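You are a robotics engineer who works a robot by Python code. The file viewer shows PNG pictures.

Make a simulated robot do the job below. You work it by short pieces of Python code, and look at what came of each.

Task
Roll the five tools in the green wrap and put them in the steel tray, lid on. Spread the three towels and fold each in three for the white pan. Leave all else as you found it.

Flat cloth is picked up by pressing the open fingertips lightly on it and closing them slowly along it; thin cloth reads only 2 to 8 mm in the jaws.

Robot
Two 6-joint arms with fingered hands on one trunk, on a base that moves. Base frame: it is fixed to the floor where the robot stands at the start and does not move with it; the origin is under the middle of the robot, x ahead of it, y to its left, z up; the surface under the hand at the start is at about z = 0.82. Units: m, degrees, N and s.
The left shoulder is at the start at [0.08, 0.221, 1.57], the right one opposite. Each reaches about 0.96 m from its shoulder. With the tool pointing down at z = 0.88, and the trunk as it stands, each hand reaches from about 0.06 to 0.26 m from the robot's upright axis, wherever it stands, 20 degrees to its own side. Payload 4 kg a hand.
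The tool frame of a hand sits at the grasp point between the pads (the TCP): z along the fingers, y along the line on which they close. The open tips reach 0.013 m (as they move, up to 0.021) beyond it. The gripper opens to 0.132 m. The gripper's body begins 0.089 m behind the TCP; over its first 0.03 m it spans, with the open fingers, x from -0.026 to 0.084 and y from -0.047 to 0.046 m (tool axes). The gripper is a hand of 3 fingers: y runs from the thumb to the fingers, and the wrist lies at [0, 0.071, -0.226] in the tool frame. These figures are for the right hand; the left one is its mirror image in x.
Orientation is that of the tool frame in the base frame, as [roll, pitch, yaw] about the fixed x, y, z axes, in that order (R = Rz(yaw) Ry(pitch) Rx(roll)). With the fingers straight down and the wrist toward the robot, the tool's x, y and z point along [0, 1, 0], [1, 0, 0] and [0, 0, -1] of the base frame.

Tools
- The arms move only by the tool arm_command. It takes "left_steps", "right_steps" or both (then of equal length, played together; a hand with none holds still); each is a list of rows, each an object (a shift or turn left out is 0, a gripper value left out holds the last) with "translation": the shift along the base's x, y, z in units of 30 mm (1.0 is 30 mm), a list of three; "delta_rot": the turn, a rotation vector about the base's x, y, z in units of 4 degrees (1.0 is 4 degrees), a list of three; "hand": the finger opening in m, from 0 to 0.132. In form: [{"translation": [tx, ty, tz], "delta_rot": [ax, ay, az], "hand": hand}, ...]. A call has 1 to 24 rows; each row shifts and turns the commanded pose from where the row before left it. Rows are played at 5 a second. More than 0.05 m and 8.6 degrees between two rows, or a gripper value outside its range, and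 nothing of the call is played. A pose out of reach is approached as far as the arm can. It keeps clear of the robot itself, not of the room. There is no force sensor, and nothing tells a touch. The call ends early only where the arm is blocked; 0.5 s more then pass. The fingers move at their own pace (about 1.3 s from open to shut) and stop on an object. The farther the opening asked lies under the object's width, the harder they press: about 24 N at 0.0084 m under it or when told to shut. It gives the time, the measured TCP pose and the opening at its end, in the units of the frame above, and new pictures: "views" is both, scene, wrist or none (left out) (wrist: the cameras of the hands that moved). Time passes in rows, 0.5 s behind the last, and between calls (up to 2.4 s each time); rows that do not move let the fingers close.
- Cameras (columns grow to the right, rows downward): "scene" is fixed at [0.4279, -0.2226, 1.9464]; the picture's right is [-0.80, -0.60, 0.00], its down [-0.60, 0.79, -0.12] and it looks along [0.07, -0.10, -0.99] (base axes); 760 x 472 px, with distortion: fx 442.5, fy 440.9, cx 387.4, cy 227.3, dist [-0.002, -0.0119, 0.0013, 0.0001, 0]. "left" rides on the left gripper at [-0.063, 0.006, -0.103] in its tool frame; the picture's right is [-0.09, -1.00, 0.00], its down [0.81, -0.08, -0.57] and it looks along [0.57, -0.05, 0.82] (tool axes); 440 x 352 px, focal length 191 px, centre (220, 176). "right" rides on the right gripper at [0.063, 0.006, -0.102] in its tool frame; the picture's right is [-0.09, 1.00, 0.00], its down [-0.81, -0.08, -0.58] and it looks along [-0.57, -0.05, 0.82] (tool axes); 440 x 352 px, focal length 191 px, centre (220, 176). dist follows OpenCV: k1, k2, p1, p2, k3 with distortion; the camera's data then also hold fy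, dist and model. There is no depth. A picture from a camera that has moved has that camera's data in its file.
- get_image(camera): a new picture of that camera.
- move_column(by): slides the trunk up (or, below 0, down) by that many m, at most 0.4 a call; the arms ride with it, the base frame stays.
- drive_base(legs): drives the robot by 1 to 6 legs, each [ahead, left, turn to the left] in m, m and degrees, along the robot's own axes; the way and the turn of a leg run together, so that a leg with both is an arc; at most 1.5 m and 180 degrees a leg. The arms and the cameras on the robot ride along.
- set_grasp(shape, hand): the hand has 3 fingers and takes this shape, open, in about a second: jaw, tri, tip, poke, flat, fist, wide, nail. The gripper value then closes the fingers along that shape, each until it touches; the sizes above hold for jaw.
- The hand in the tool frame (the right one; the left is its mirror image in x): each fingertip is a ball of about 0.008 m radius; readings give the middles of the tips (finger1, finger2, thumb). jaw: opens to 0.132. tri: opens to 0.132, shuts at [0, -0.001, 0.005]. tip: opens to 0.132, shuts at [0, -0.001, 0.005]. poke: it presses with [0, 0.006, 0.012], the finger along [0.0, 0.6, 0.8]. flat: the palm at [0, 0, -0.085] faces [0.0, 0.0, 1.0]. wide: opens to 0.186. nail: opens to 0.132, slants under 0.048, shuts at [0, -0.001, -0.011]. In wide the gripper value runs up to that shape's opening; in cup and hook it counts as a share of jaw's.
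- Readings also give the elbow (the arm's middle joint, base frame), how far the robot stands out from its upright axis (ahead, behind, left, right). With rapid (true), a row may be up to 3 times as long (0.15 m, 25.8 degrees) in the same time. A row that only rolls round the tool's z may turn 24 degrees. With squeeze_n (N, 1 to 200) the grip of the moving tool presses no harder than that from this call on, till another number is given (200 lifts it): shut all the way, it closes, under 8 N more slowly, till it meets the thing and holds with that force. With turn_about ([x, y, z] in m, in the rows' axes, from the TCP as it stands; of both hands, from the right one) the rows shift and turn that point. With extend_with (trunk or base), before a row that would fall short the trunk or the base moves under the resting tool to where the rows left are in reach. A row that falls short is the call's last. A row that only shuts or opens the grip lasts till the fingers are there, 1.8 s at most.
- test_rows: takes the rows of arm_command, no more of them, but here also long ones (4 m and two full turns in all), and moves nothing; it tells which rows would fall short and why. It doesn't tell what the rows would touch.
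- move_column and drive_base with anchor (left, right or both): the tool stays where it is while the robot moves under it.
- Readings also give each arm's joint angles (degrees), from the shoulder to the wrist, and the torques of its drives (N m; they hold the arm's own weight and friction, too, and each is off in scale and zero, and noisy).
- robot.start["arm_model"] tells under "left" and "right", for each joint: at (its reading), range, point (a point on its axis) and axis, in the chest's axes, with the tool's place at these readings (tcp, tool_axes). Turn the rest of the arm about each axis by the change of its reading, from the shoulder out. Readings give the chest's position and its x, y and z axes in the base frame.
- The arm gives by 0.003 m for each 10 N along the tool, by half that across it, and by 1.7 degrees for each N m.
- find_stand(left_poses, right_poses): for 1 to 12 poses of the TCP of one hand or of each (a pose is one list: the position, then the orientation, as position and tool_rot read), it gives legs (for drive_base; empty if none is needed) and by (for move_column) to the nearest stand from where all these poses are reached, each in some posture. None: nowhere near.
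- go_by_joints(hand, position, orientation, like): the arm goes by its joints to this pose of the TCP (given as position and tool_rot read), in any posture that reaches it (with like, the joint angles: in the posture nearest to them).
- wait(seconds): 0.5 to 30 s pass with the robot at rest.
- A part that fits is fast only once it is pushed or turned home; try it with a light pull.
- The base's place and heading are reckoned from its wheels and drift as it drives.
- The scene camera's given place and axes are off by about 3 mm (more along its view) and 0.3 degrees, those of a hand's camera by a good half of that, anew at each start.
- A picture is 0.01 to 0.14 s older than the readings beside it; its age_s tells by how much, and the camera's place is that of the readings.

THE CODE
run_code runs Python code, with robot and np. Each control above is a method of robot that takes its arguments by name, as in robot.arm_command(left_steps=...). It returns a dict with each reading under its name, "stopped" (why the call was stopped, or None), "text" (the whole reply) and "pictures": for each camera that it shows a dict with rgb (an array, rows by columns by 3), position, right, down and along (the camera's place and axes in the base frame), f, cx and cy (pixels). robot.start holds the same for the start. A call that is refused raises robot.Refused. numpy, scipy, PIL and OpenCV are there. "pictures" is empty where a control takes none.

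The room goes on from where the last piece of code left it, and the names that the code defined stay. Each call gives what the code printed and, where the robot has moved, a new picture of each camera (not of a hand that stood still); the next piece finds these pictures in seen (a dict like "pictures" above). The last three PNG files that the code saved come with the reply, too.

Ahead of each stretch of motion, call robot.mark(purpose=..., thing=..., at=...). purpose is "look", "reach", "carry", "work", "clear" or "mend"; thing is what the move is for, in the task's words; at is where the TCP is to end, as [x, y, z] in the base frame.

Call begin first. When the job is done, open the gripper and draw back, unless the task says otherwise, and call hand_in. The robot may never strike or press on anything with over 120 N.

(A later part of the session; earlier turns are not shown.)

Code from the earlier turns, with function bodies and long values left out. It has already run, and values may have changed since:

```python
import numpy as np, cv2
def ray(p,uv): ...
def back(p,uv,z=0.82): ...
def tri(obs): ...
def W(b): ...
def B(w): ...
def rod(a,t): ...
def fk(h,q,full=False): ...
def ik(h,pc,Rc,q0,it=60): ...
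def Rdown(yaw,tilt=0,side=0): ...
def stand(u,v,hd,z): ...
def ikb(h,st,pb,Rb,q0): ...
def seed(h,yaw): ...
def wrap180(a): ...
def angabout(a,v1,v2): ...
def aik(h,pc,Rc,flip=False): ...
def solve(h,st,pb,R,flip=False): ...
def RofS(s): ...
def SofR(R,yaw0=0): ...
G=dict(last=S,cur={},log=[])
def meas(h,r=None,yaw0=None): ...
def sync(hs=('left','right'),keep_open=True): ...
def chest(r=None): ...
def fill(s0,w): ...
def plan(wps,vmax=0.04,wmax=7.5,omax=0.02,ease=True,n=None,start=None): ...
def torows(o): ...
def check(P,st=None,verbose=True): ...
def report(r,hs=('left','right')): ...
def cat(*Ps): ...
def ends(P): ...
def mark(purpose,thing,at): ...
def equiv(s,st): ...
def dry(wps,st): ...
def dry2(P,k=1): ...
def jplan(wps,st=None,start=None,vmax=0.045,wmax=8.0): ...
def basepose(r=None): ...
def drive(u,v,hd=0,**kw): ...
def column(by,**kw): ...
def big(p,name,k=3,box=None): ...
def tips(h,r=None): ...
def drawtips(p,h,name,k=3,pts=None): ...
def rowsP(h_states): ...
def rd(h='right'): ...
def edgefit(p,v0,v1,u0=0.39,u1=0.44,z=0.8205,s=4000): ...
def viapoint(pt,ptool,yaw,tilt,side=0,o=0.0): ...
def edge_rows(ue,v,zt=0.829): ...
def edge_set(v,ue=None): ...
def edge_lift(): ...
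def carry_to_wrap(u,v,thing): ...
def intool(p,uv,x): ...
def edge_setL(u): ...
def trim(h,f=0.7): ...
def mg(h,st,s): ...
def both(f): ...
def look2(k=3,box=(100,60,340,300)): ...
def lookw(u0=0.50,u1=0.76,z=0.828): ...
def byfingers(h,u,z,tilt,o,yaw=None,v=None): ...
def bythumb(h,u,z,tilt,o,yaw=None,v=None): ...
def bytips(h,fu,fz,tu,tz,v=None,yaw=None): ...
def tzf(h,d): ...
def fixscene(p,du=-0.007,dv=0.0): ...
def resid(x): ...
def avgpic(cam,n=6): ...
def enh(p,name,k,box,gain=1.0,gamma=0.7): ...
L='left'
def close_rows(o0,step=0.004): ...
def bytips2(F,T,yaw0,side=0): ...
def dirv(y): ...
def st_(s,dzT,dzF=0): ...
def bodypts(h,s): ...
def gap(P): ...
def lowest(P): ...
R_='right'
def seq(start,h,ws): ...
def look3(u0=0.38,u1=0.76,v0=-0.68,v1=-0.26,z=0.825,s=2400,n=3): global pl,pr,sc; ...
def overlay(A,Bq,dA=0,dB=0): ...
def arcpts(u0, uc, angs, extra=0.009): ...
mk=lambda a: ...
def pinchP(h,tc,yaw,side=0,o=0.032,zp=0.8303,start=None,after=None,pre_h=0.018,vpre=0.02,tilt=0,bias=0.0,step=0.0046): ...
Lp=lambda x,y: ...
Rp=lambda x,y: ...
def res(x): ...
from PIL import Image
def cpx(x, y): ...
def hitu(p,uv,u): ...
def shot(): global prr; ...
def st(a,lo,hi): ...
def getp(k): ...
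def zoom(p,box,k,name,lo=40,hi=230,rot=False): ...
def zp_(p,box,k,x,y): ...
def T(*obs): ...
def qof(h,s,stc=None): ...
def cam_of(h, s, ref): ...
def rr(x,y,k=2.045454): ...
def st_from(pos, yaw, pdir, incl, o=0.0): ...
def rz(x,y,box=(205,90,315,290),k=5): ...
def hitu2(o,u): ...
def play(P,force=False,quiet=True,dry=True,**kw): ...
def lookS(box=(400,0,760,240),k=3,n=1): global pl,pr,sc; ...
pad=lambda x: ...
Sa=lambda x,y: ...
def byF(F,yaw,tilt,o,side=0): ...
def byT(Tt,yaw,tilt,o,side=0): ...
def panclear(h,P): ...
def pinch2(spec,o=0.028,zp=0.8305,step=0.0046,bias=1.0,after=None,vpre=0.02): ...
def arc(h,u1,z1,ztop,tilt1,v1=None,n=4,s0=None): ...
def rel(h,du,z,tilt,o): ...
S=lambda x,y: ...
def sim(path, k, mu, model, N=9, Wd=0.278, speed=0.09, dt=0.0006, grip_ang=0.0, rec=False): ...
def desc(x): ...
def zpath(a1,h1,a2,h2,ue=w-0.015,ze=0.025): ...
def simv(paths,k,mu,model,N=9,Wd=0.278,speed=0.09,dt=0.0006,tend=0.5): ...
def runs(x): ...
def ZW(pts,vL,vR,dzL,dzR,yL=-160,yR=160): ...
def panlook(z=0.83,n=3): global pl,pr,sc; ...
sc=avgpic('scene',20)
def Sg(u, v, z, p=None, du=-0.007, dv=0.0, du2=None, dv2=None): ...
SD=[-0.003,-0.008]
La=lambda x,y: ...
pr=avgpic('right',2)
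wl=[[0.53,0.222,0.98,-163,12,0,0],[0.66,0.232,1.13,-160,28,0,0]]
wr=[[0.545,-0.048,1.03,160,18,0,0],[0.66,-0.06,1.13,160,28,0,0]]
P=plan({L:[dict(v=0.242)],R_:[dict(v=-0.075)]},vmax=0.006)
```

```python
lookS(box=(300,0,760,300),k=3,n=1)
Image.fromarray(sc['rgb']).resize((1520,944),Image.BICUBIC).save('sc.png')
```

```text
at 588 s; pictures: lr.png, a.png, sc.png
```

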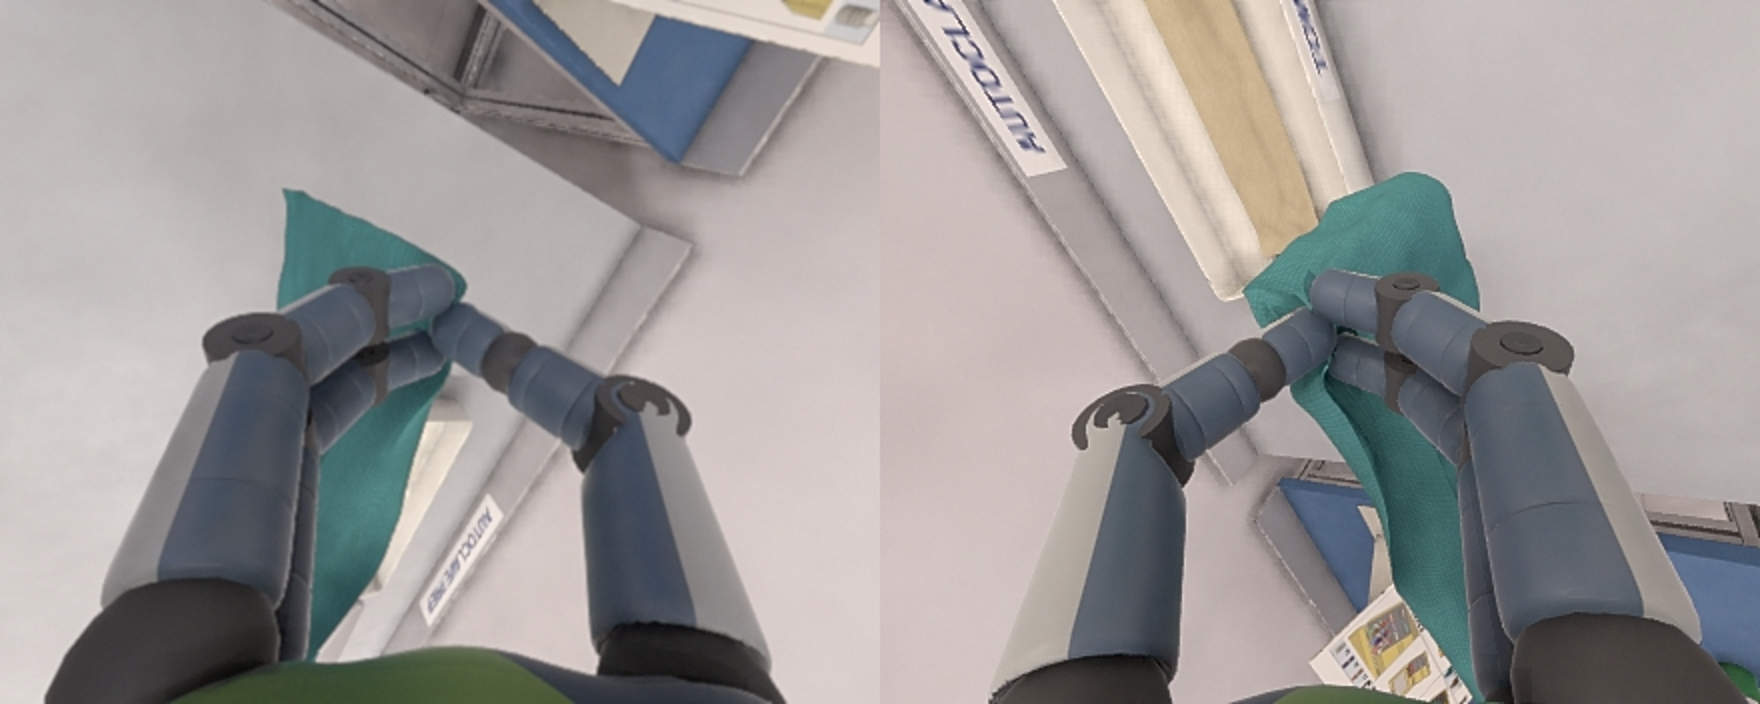

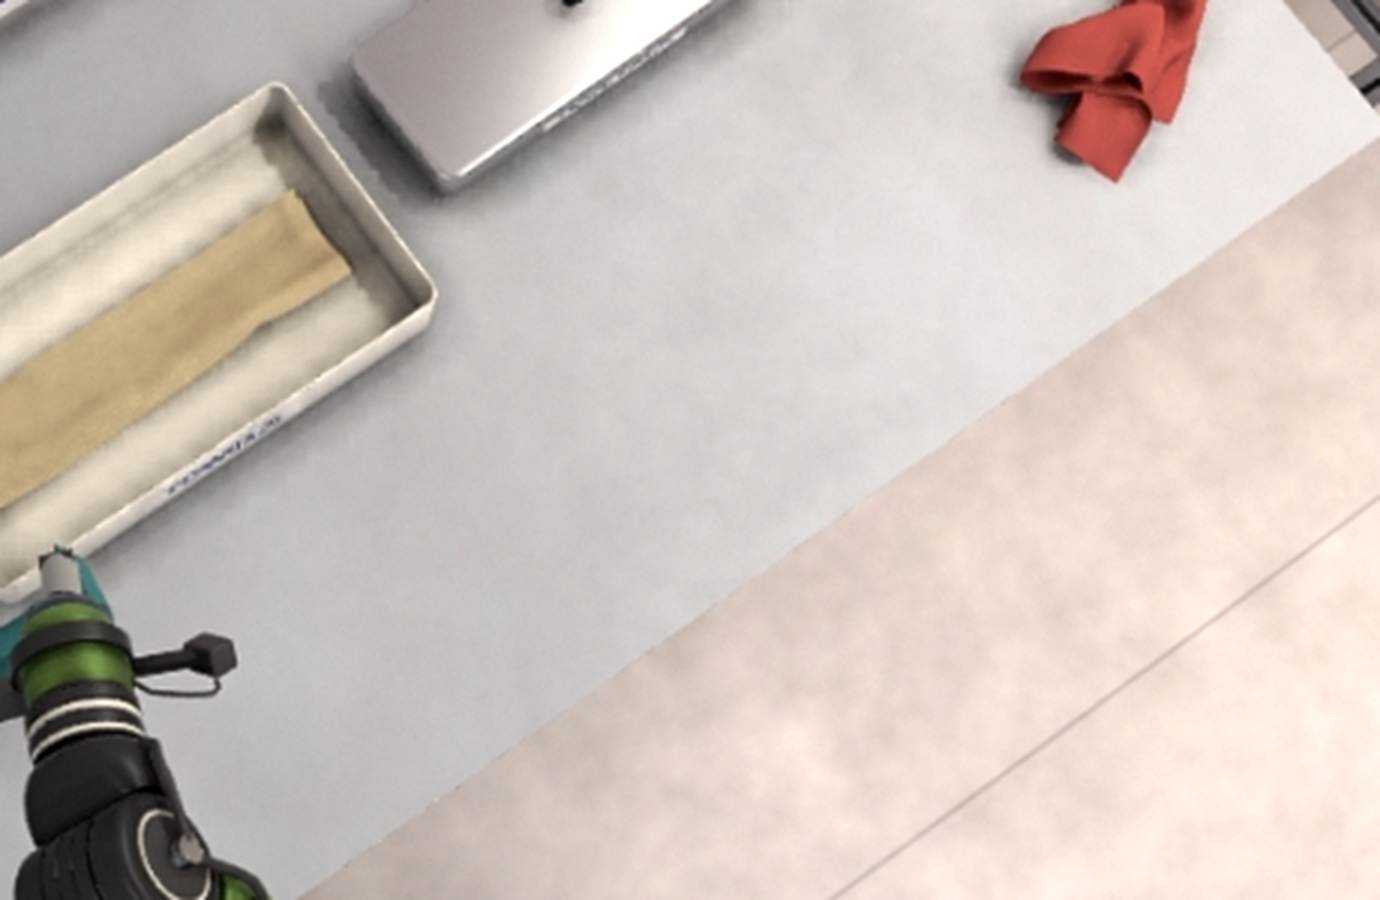

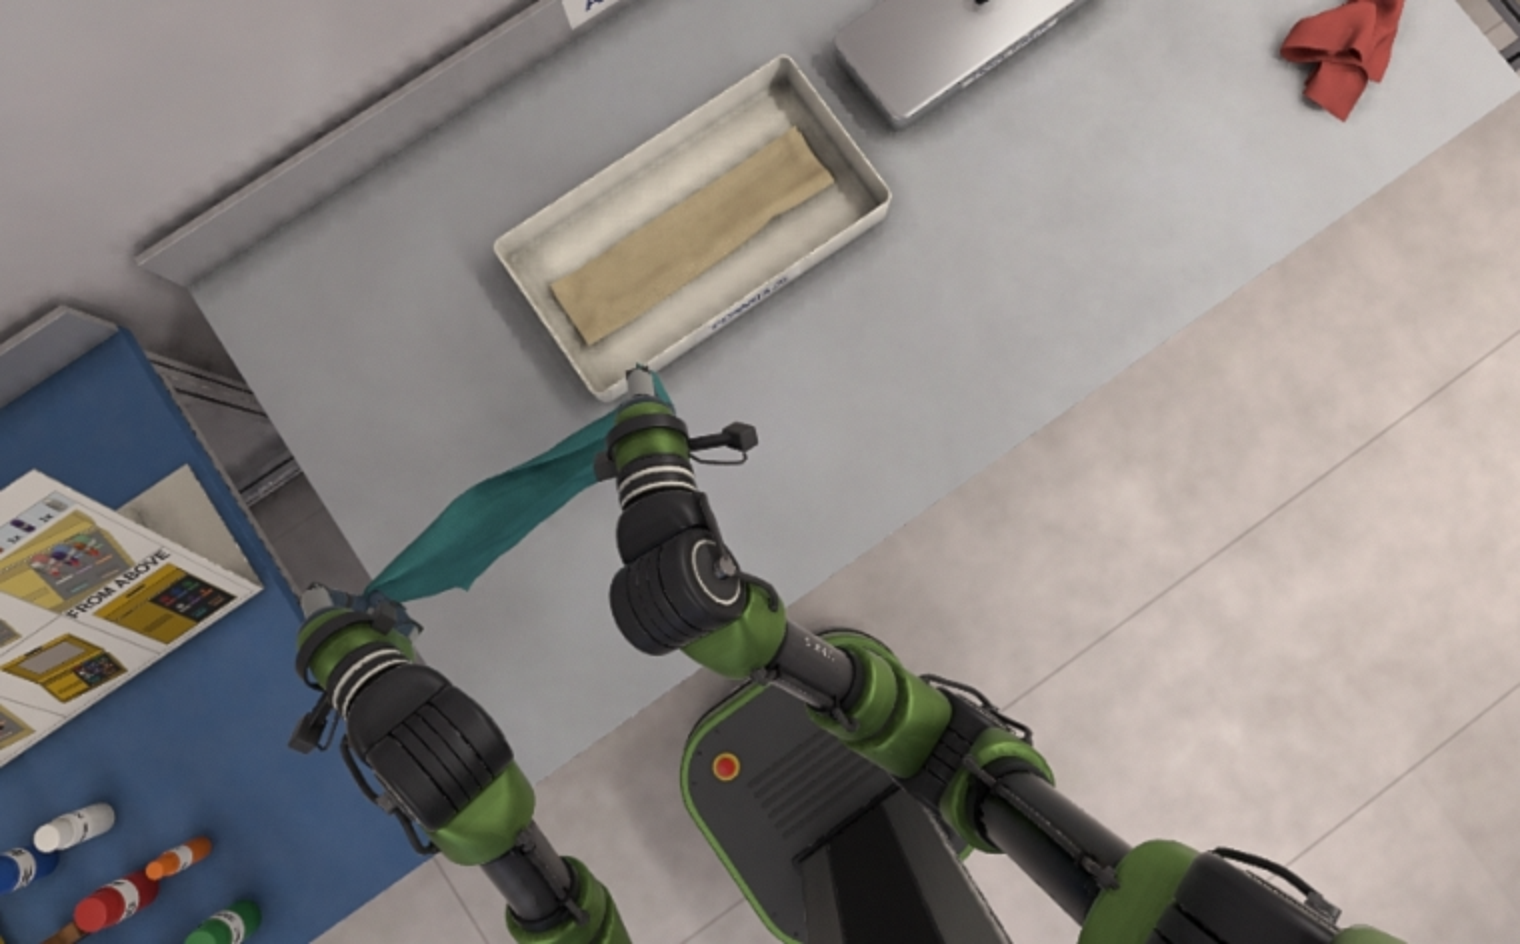

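```python
pl=avgpic('left',3);pr=avgpic('right',3);sc=avgpic('scene',3)
zoom(pr,(160,70,340,352),4,'a.png',10,170)
zoom(sc,(160,160,370,330),7,'b.png',5,130)
zoom(pl,(120,80,260,340),4,'c.png',10,170)
```

```text
at 588 s; pictures: a.png, b.png, c.png
```

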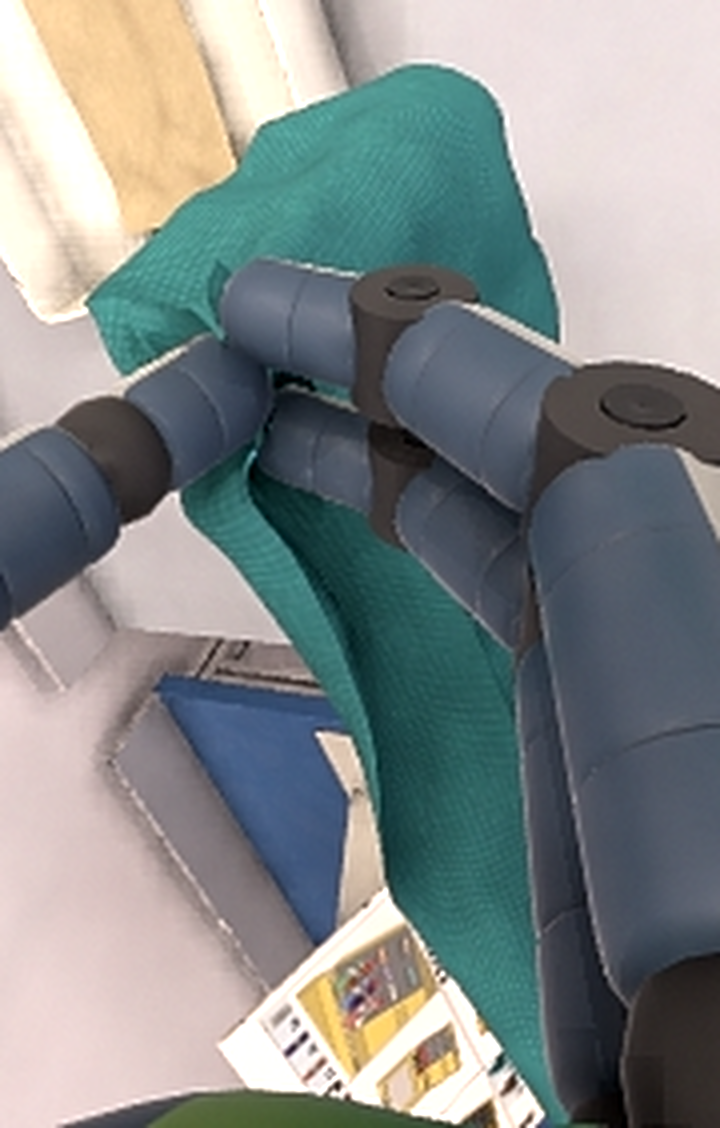

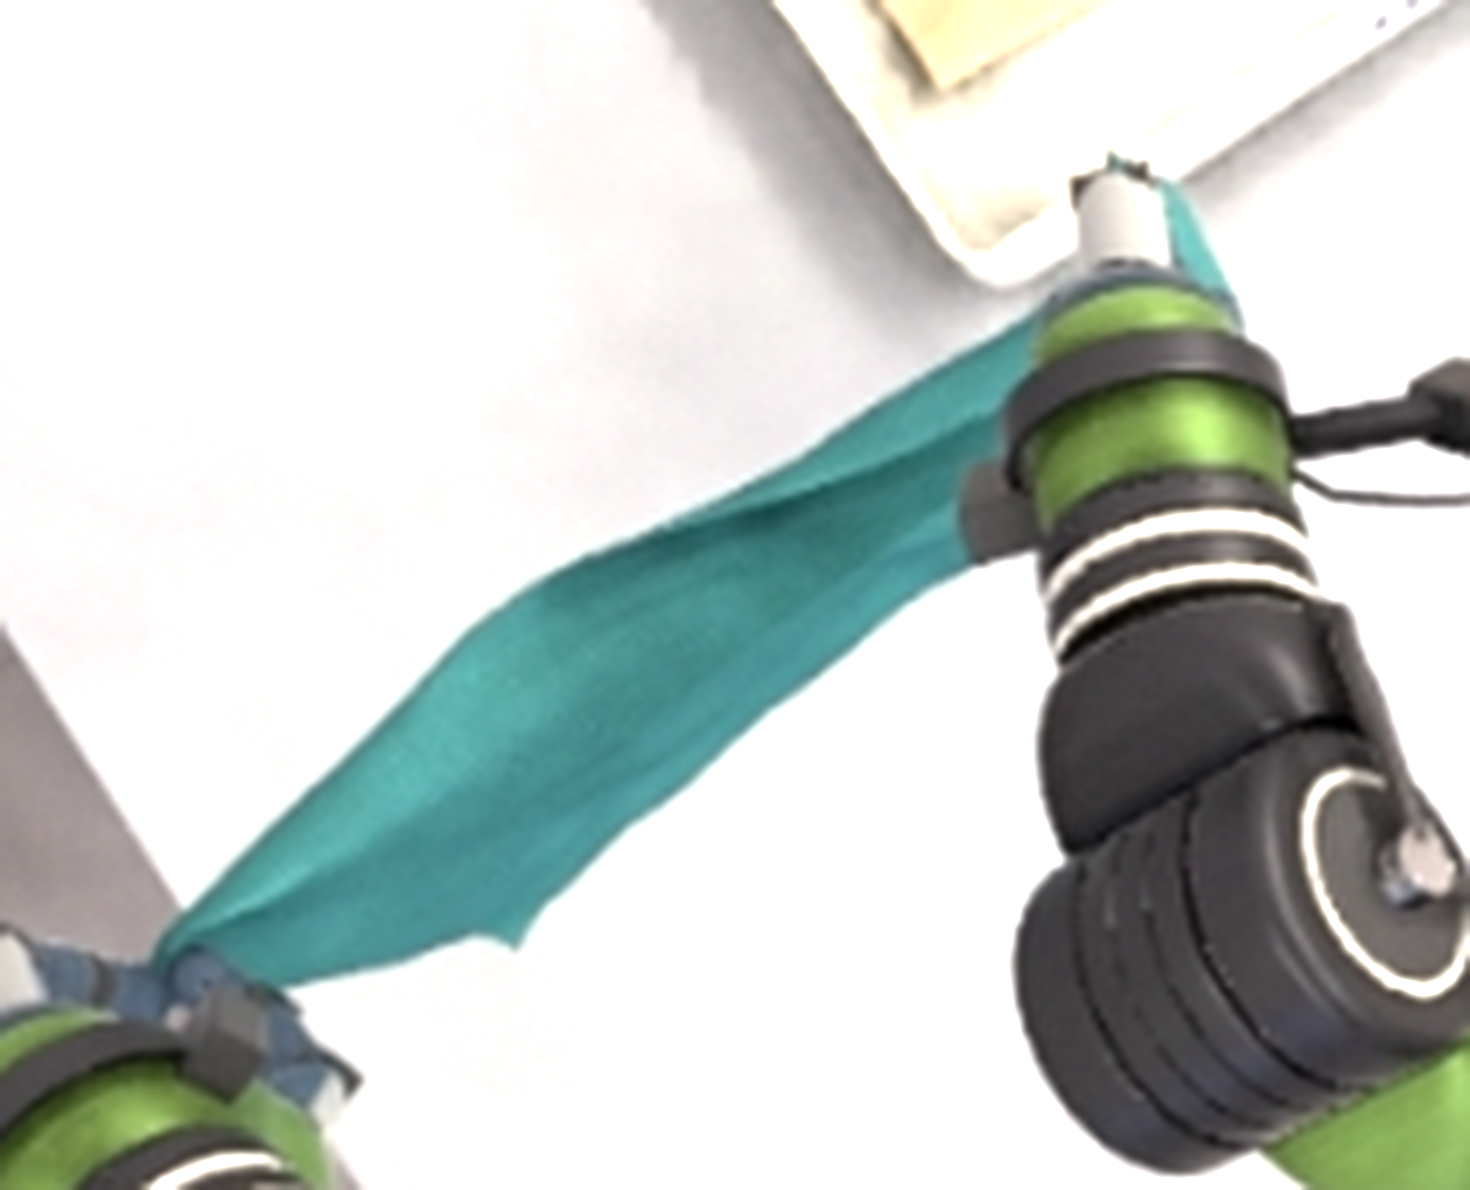

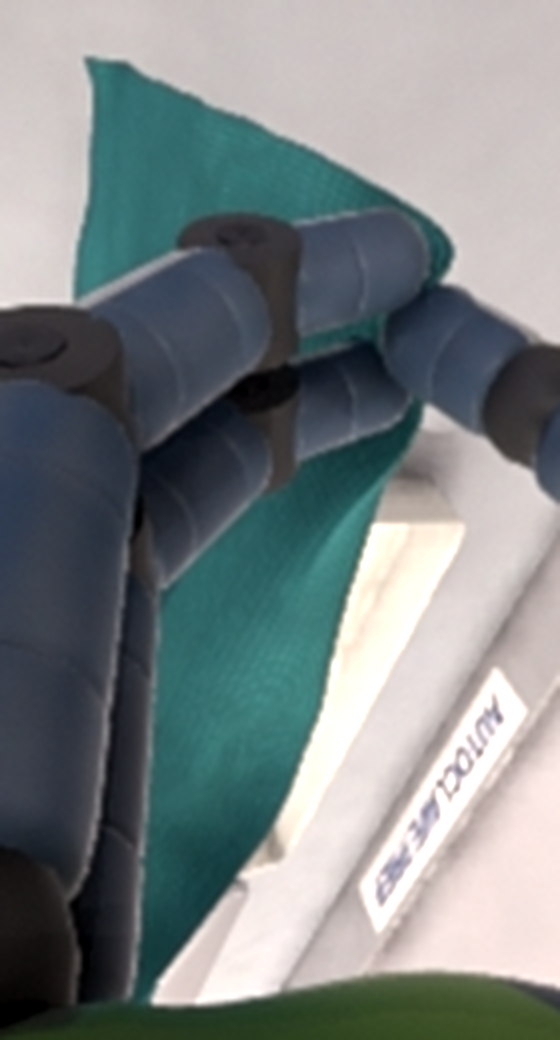

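```python
P=plan({L:[dict(u=0.63,v=0.250,z=1.17)],R_:[dict(u=0.63,v=-0.086,z=1.17)]},vmax=0.015)
mark('work','teal towel',[0.63,-0.086,1.17])
r=play(P,squeeze_n=24)
print(meas(L),meas(R_))
lookS(box=(140,140,380,340),k=6,n=1)
```

```text
[   0.62844168    0.2513485     1.1691     -160.06296878   28.19995321   -0.11346826    0.0084    ] [  0.62823939  -0.0853414    1.1698     159.83181001  27.89958415  -0.33945564   0.0078    ]
at 591 s; pictures: scene, right, left, lr.png, a.png
```

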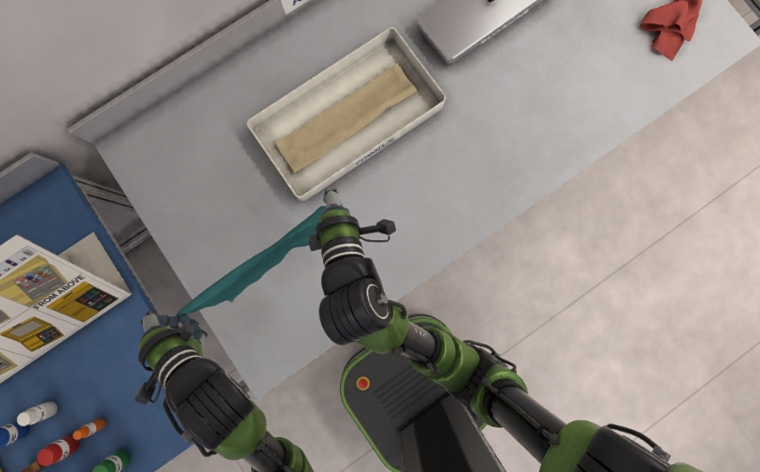

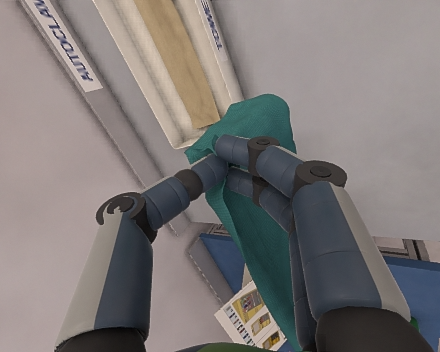

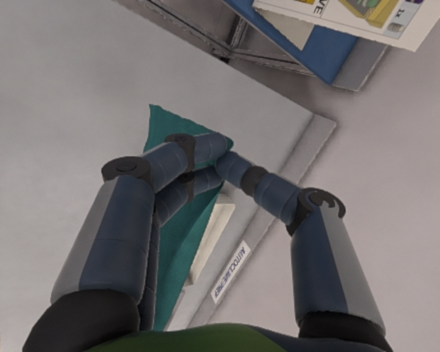

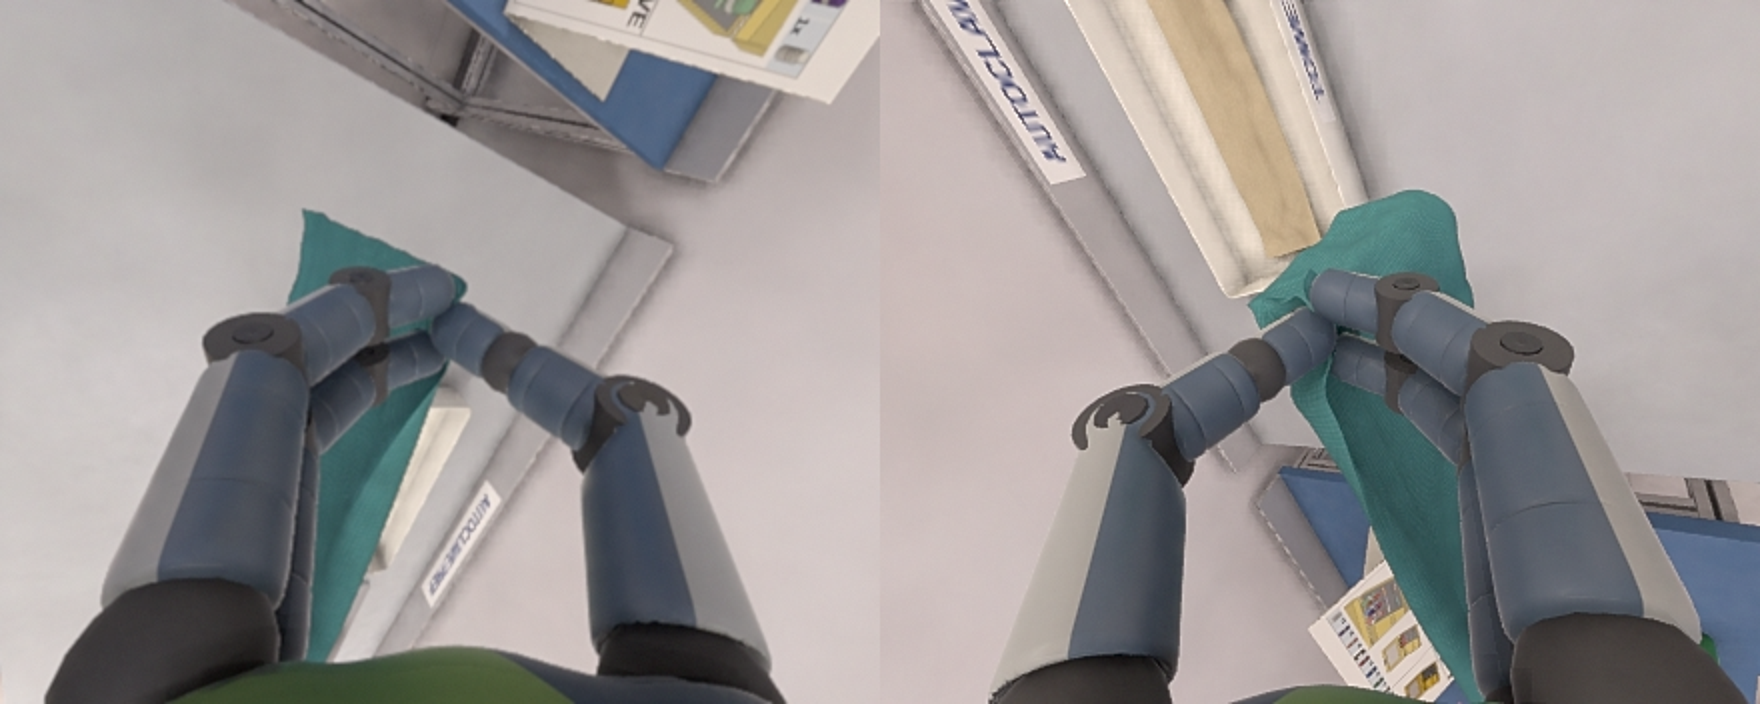

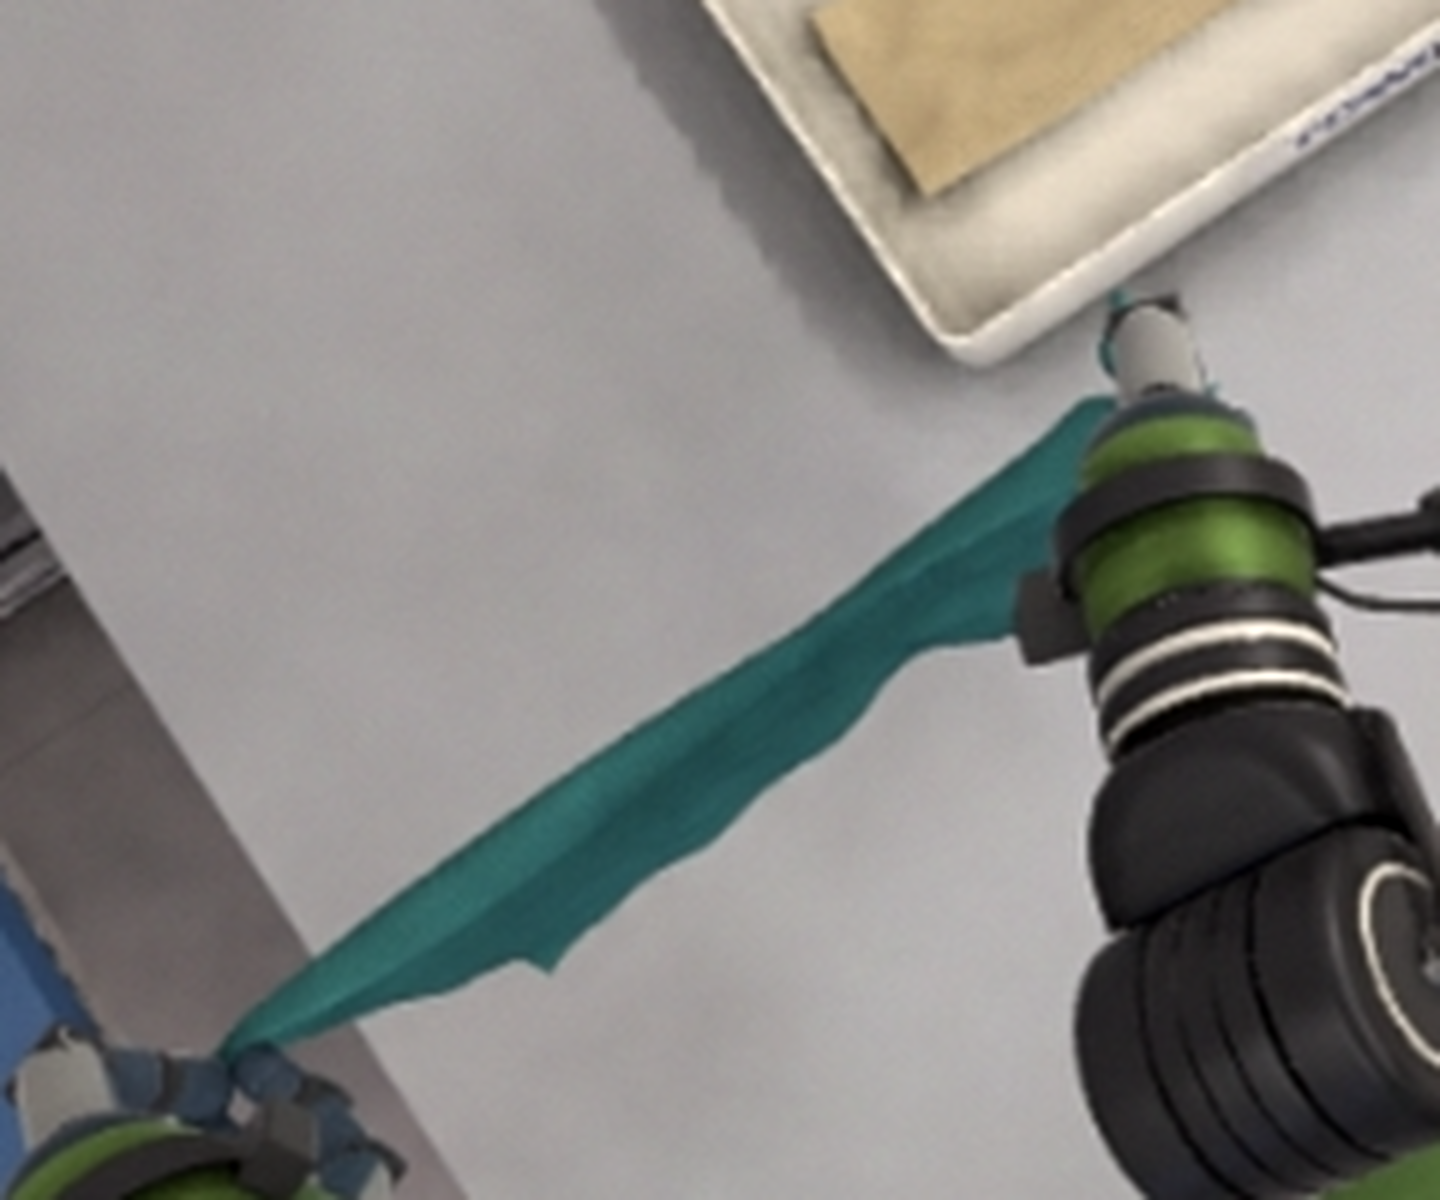

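```python
box=(140,140,380,340)
print(T(Rp(1250,303),zp_(fixscene(sc,*SD),box,6,1122,295)))
print(T(Lp(303,209),zp_(fixscene(sc,*SD),box,6,552,972)))
for z in (1.15,1.1,1.05,1.0,0.95,0.92): print(z,B(back(*Rp(1250,303),z)),B(back(*Rp(1415,192),z)),B(back(*Rp(1345,210),z)),B(back(*Rp(1472,300),z)))
```

```text
(array([ 0.6764, -0.091 ,  1.1464]), array([0.0001, 0.0001]))
(array([0.6375, 0.2273, 0.9413]), array([0.002, 0.002]))
1.15 [ 0.67244697 -0.0921947   1.15      ] [ 0.59405512 -0.11160471  1.15      ] [ 0.61593666 -0.11356619  1.15      ] [ 0.58686385 -0.07726955  1.15      ]
1.1 [ 0.72655372 -0.07637542  1.1       ] [ 0.61176825 -0.10479658  1.1       ] [ 0.64380835 -0.10766868  1.1       ] [ 0.60123841 -0.05452123  1.1       ]
1.05 [ 0.78066046 -0.06055614  1.05      ] [ 0.62948138 -0.09798844  1.05      ] [ 0.67168004 -0.10177117  1.05      ] [ 0.61561297 -0.03177291  1.05      ]
1.0 [ 0.83476721 -0.04473686  1.        ] [ 0.64719451 -0.09118031  1.        ] [ 0.69955173 -0.09587365  1.        ] [ 0.62998754 -0.00902459  1.        ]
0.95 [ 0.88887395 -0.02891758  0.95      ] [ 0.66490763 -0.08437217  0.95      ] [ 0.72742342 -0.08997614  0.95      ] [0.6443621  0.01372374 0.95      ]
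0.92 [ 0.921338   -0.01942602  0.92      ] [ 0.67553551 -0.08028729  0.92      ] [ 0.74414643 -0.08643763  0.92      ] [0.65298684 0.02737273 0.92      ]
at 591 s; pictures: none, as the robot has not moved
```

```python
sL,sR=G['cur'][L].copy(),G['cur'][R_].copy()
du=[0,-0.07,0.0,-0.07,0.0]
P={L:np.array([sL+np.r_[d,0,0,0,0,0,0] for d in du]),R_:np.array([sR+np.r_[d,0,0,0,0,0,0] for d in du])}
mark('work','teal towel',list(sR[:3]))
r=play(P,squeeze_n=24,rapid=True)
print(r['text'][:300])
print(meas(L),meas(R_))
lookS(box=(140,140,380,340),k=6,n=1)
```

```text
time_s: 592.4
left_position: [0.6781, 0.0425, 1.1669]
left_tool_rot: [-152.2, 0.2, -88.1]
left_opening: 0.0084
left_shape: jaw
left_fingertips: [[-0.0125, 0.0055, 0.0018], [0.012, 0.0062, 0.0028], [-0.0001, -0.0034, -0.0007]]
left_joint angles: [-16.6, 6.8, 0.0, 132.4, -33.9, -78.0, -157.0]
left_joi
[   0.63094295    0.25206517    1.1669     -160.014797     27.79981596   -0.2260955     0.0084    ] [  0.63409561  -0.08394333   1.1682     159.83837201  27.59995438  -0.11284086   0.0078    ]
at 594 s; pictures: scene, right, lr.png, a.png
```

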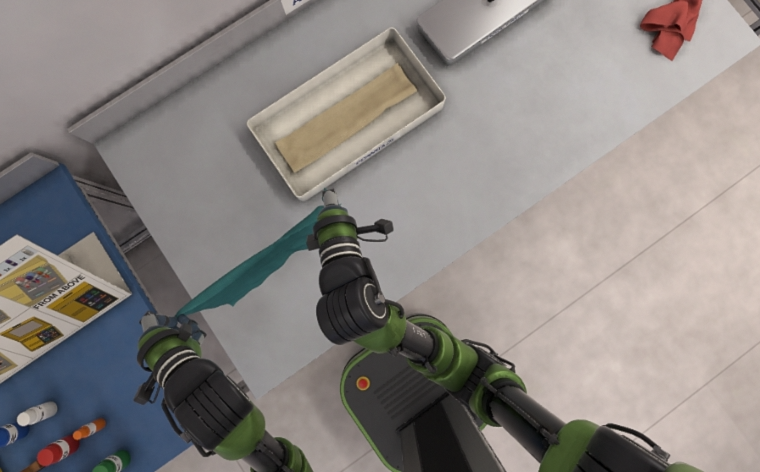

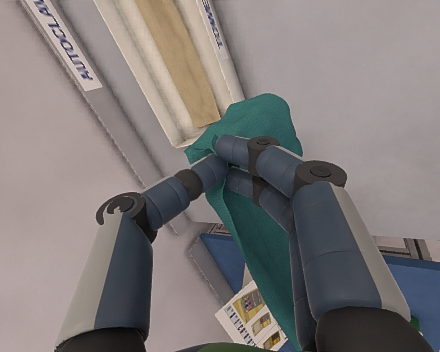

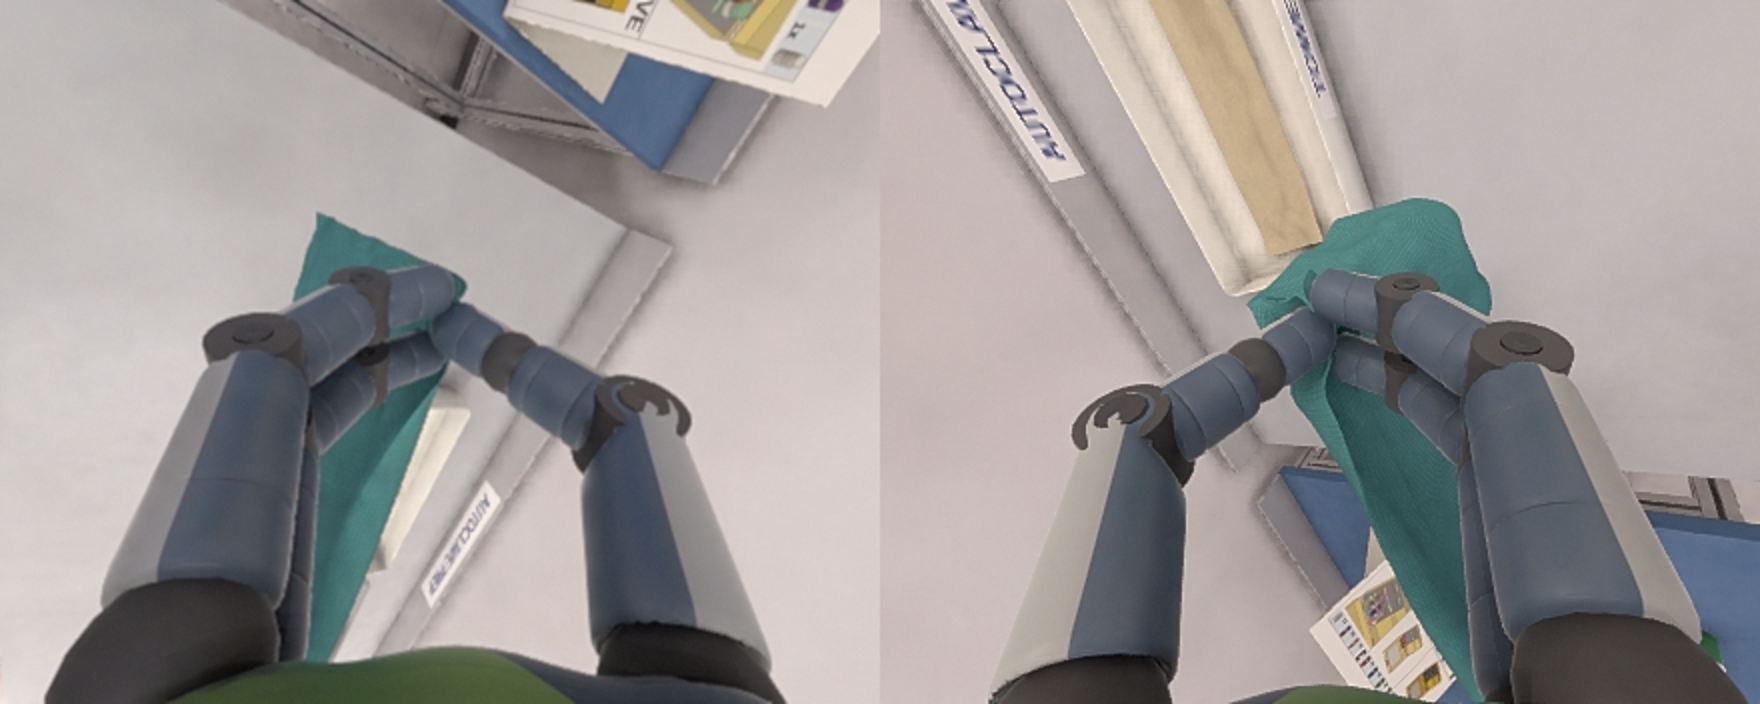

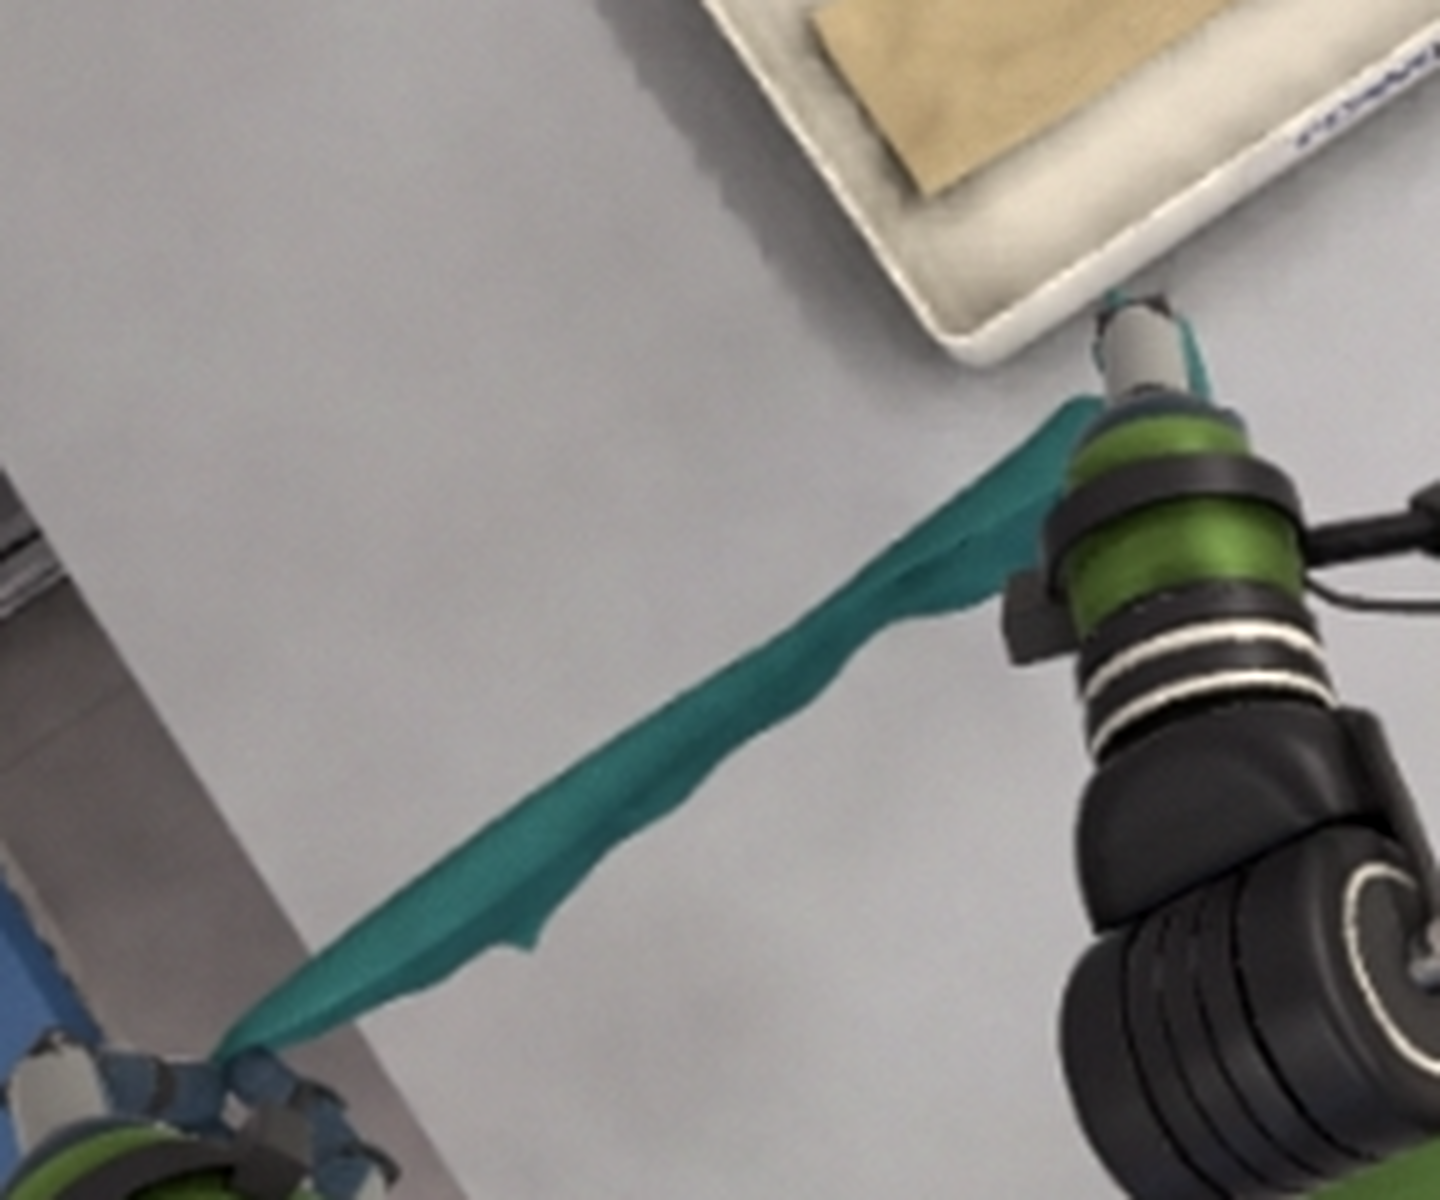

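```python
pts=[(0.70,1.10,28),(0.712,1.05,28),(0.665,0.99,24),(0.59,0.92,16),(0.53,0.872,8),(0.487,0.848,0)]
P=plan({L:[[u,0.268,z,-160,t,0,0] for u,z,t in pts],R_:[[u,-0.066,z,160,t,0,0] for u,z,t in pts]},vmax=[0.03,0.02,0.025,0.025,0.025,0.02])
print(check(P),lowest(P),len(P[L]))
mark('work','teal towel',[0.487,-0.066,0.848])
r=play(P,squeeze_n=24)
print(meas(L),meas(R_))
look3(0.38,0.82,-0.18,0.36,s=2000)
```

```text
left rows 20 margin 16 at 0 max joint step 6 end q [-10, -16, 108, -22, -58, -145]
right rows 20 margin 16 at 0 max joint step 6 end q [-22, -14, 106, -29, -64, -131]
16.186823588019166 {'left': np.float64(0.857), 'right': np.float64(0.857)} 21
[   0.48516826    0.268688      0.8487     -160.10917477    0.09999985    0.10000015    0.0066    ] [  0.48633396  -0.06607873   0.8494     159.9906507    0.2          0.           0.0077    ]
at 599 s; pictures: scene, right, left, lr.png, o0.png
```

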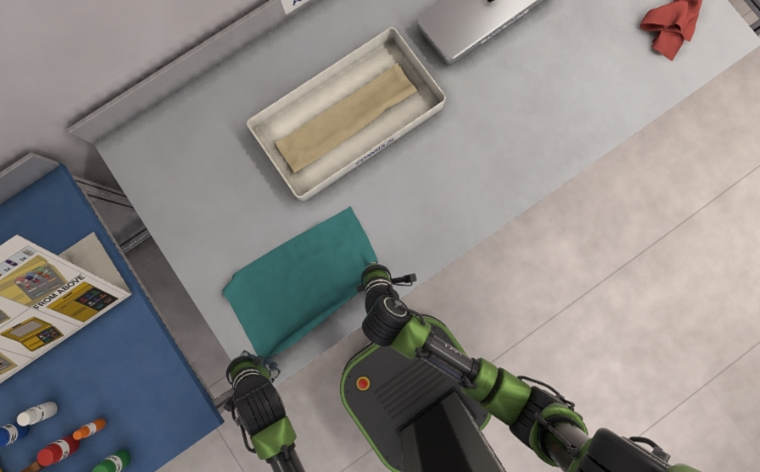

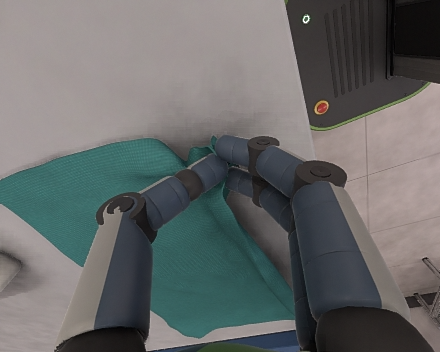

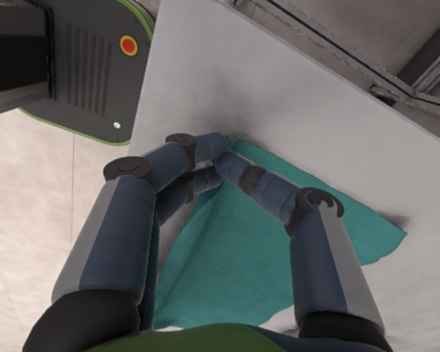

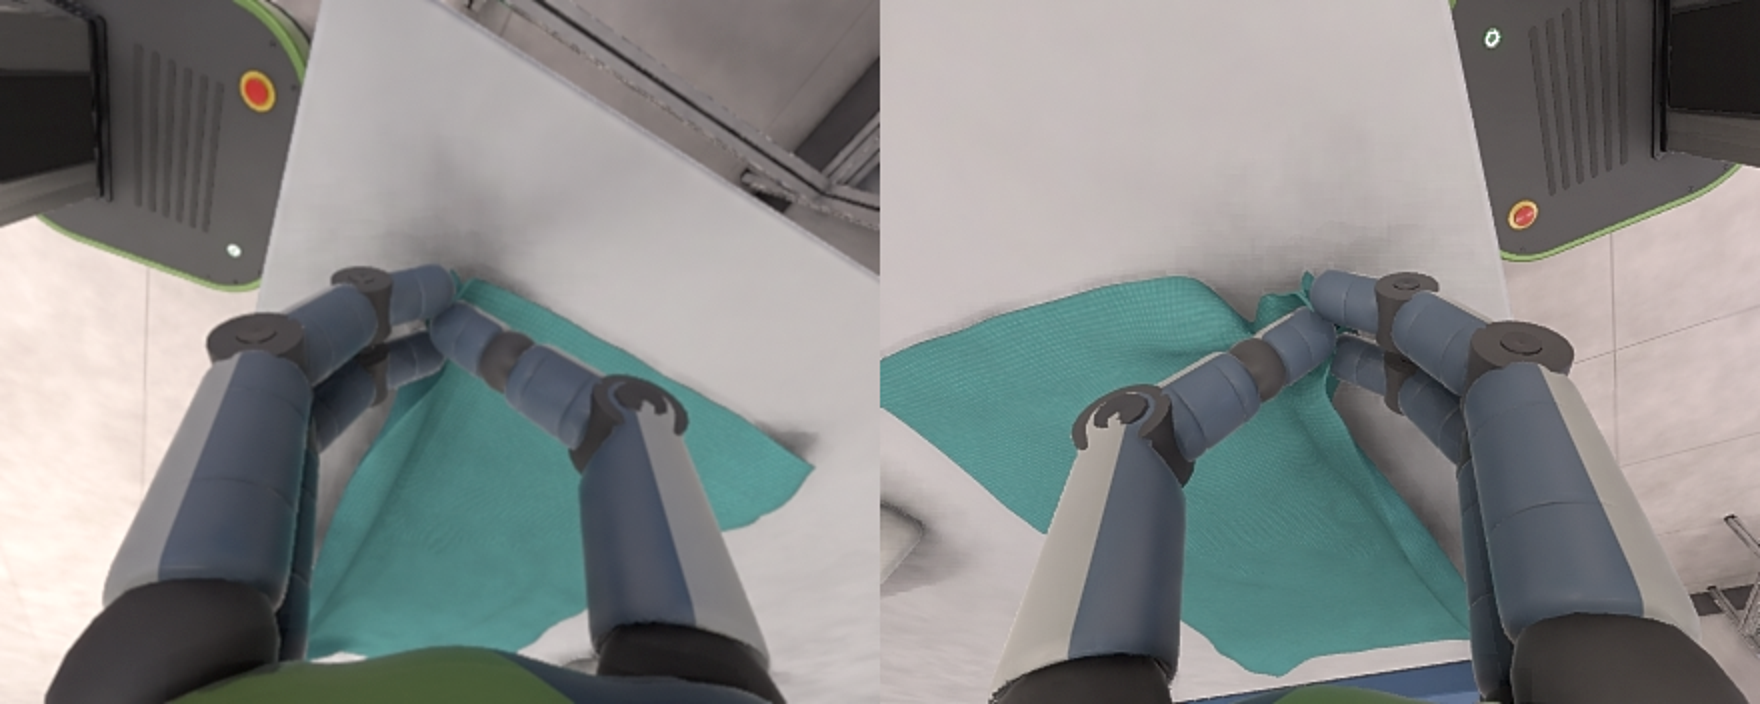

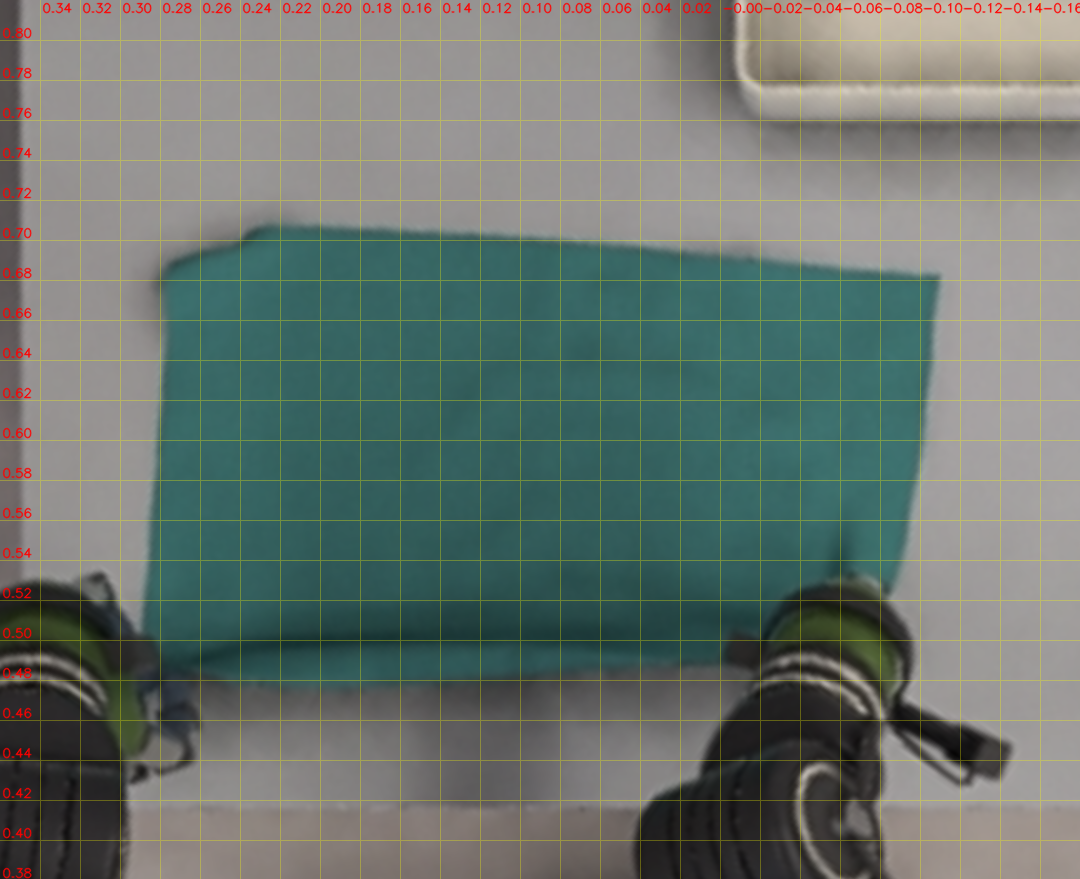

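```python
zoom(pr,(120,110,280,230),9,'a.png',10,170)
zoom(pl,(150,110,330,250),8,'b.png',10,190)
print(tips(L)); print(tips(R_))
for xy in [(1195,278),(1255,330),(1262,297),(1308,272),(1100,290),(885,360)]:
    print(xy,[np.round(B(back(*Rp(*xy),z))[:2],3) for z in (0.825,0.835,0.845)])
```

```text
[[0.47523794 0.27763662 0.84486842]
 [0.48342711 0.25529154 0.84591013]
 [0.48838226 0.27038352 0.84920541]]
[[ 0.47748818 -0.07520269  0.84648187]
 [ 0.48255633 -0.05193219  0.8465707 ]
 [ 0.49011031 -0.06798602  0.84911466]]
(1195, 278) [array([ 0.522, -0.09 ]), array([ 0.517, -0.093]), array([ 0.511, -0.096])]
(1255, 330) [array([ 0.514, -0.063]), array([ 0.509, -0.068]), array([ 0.505, -0.072])]
(1262, 297) [array([ 0.504, -0.074]), array([ 0.5  , -0.078]), array([ 0.497, -0.082])]
(1308, 272) [array([ 0.485, -0.075]), array([ 0.482, -0.079]), array([ 0.48 , -0.083])]
(1100, 290) [array([ 0.556, -0.101]), array([ 0.548, -0.103]), array([ 0.54 , -0.105])]
(885, 360) [array([ 0.658, -0.115]), array([ 0.642, -0.115]), array([ 0.626, -0.116])]
at 599 s; pictures: a.png, b.png
```

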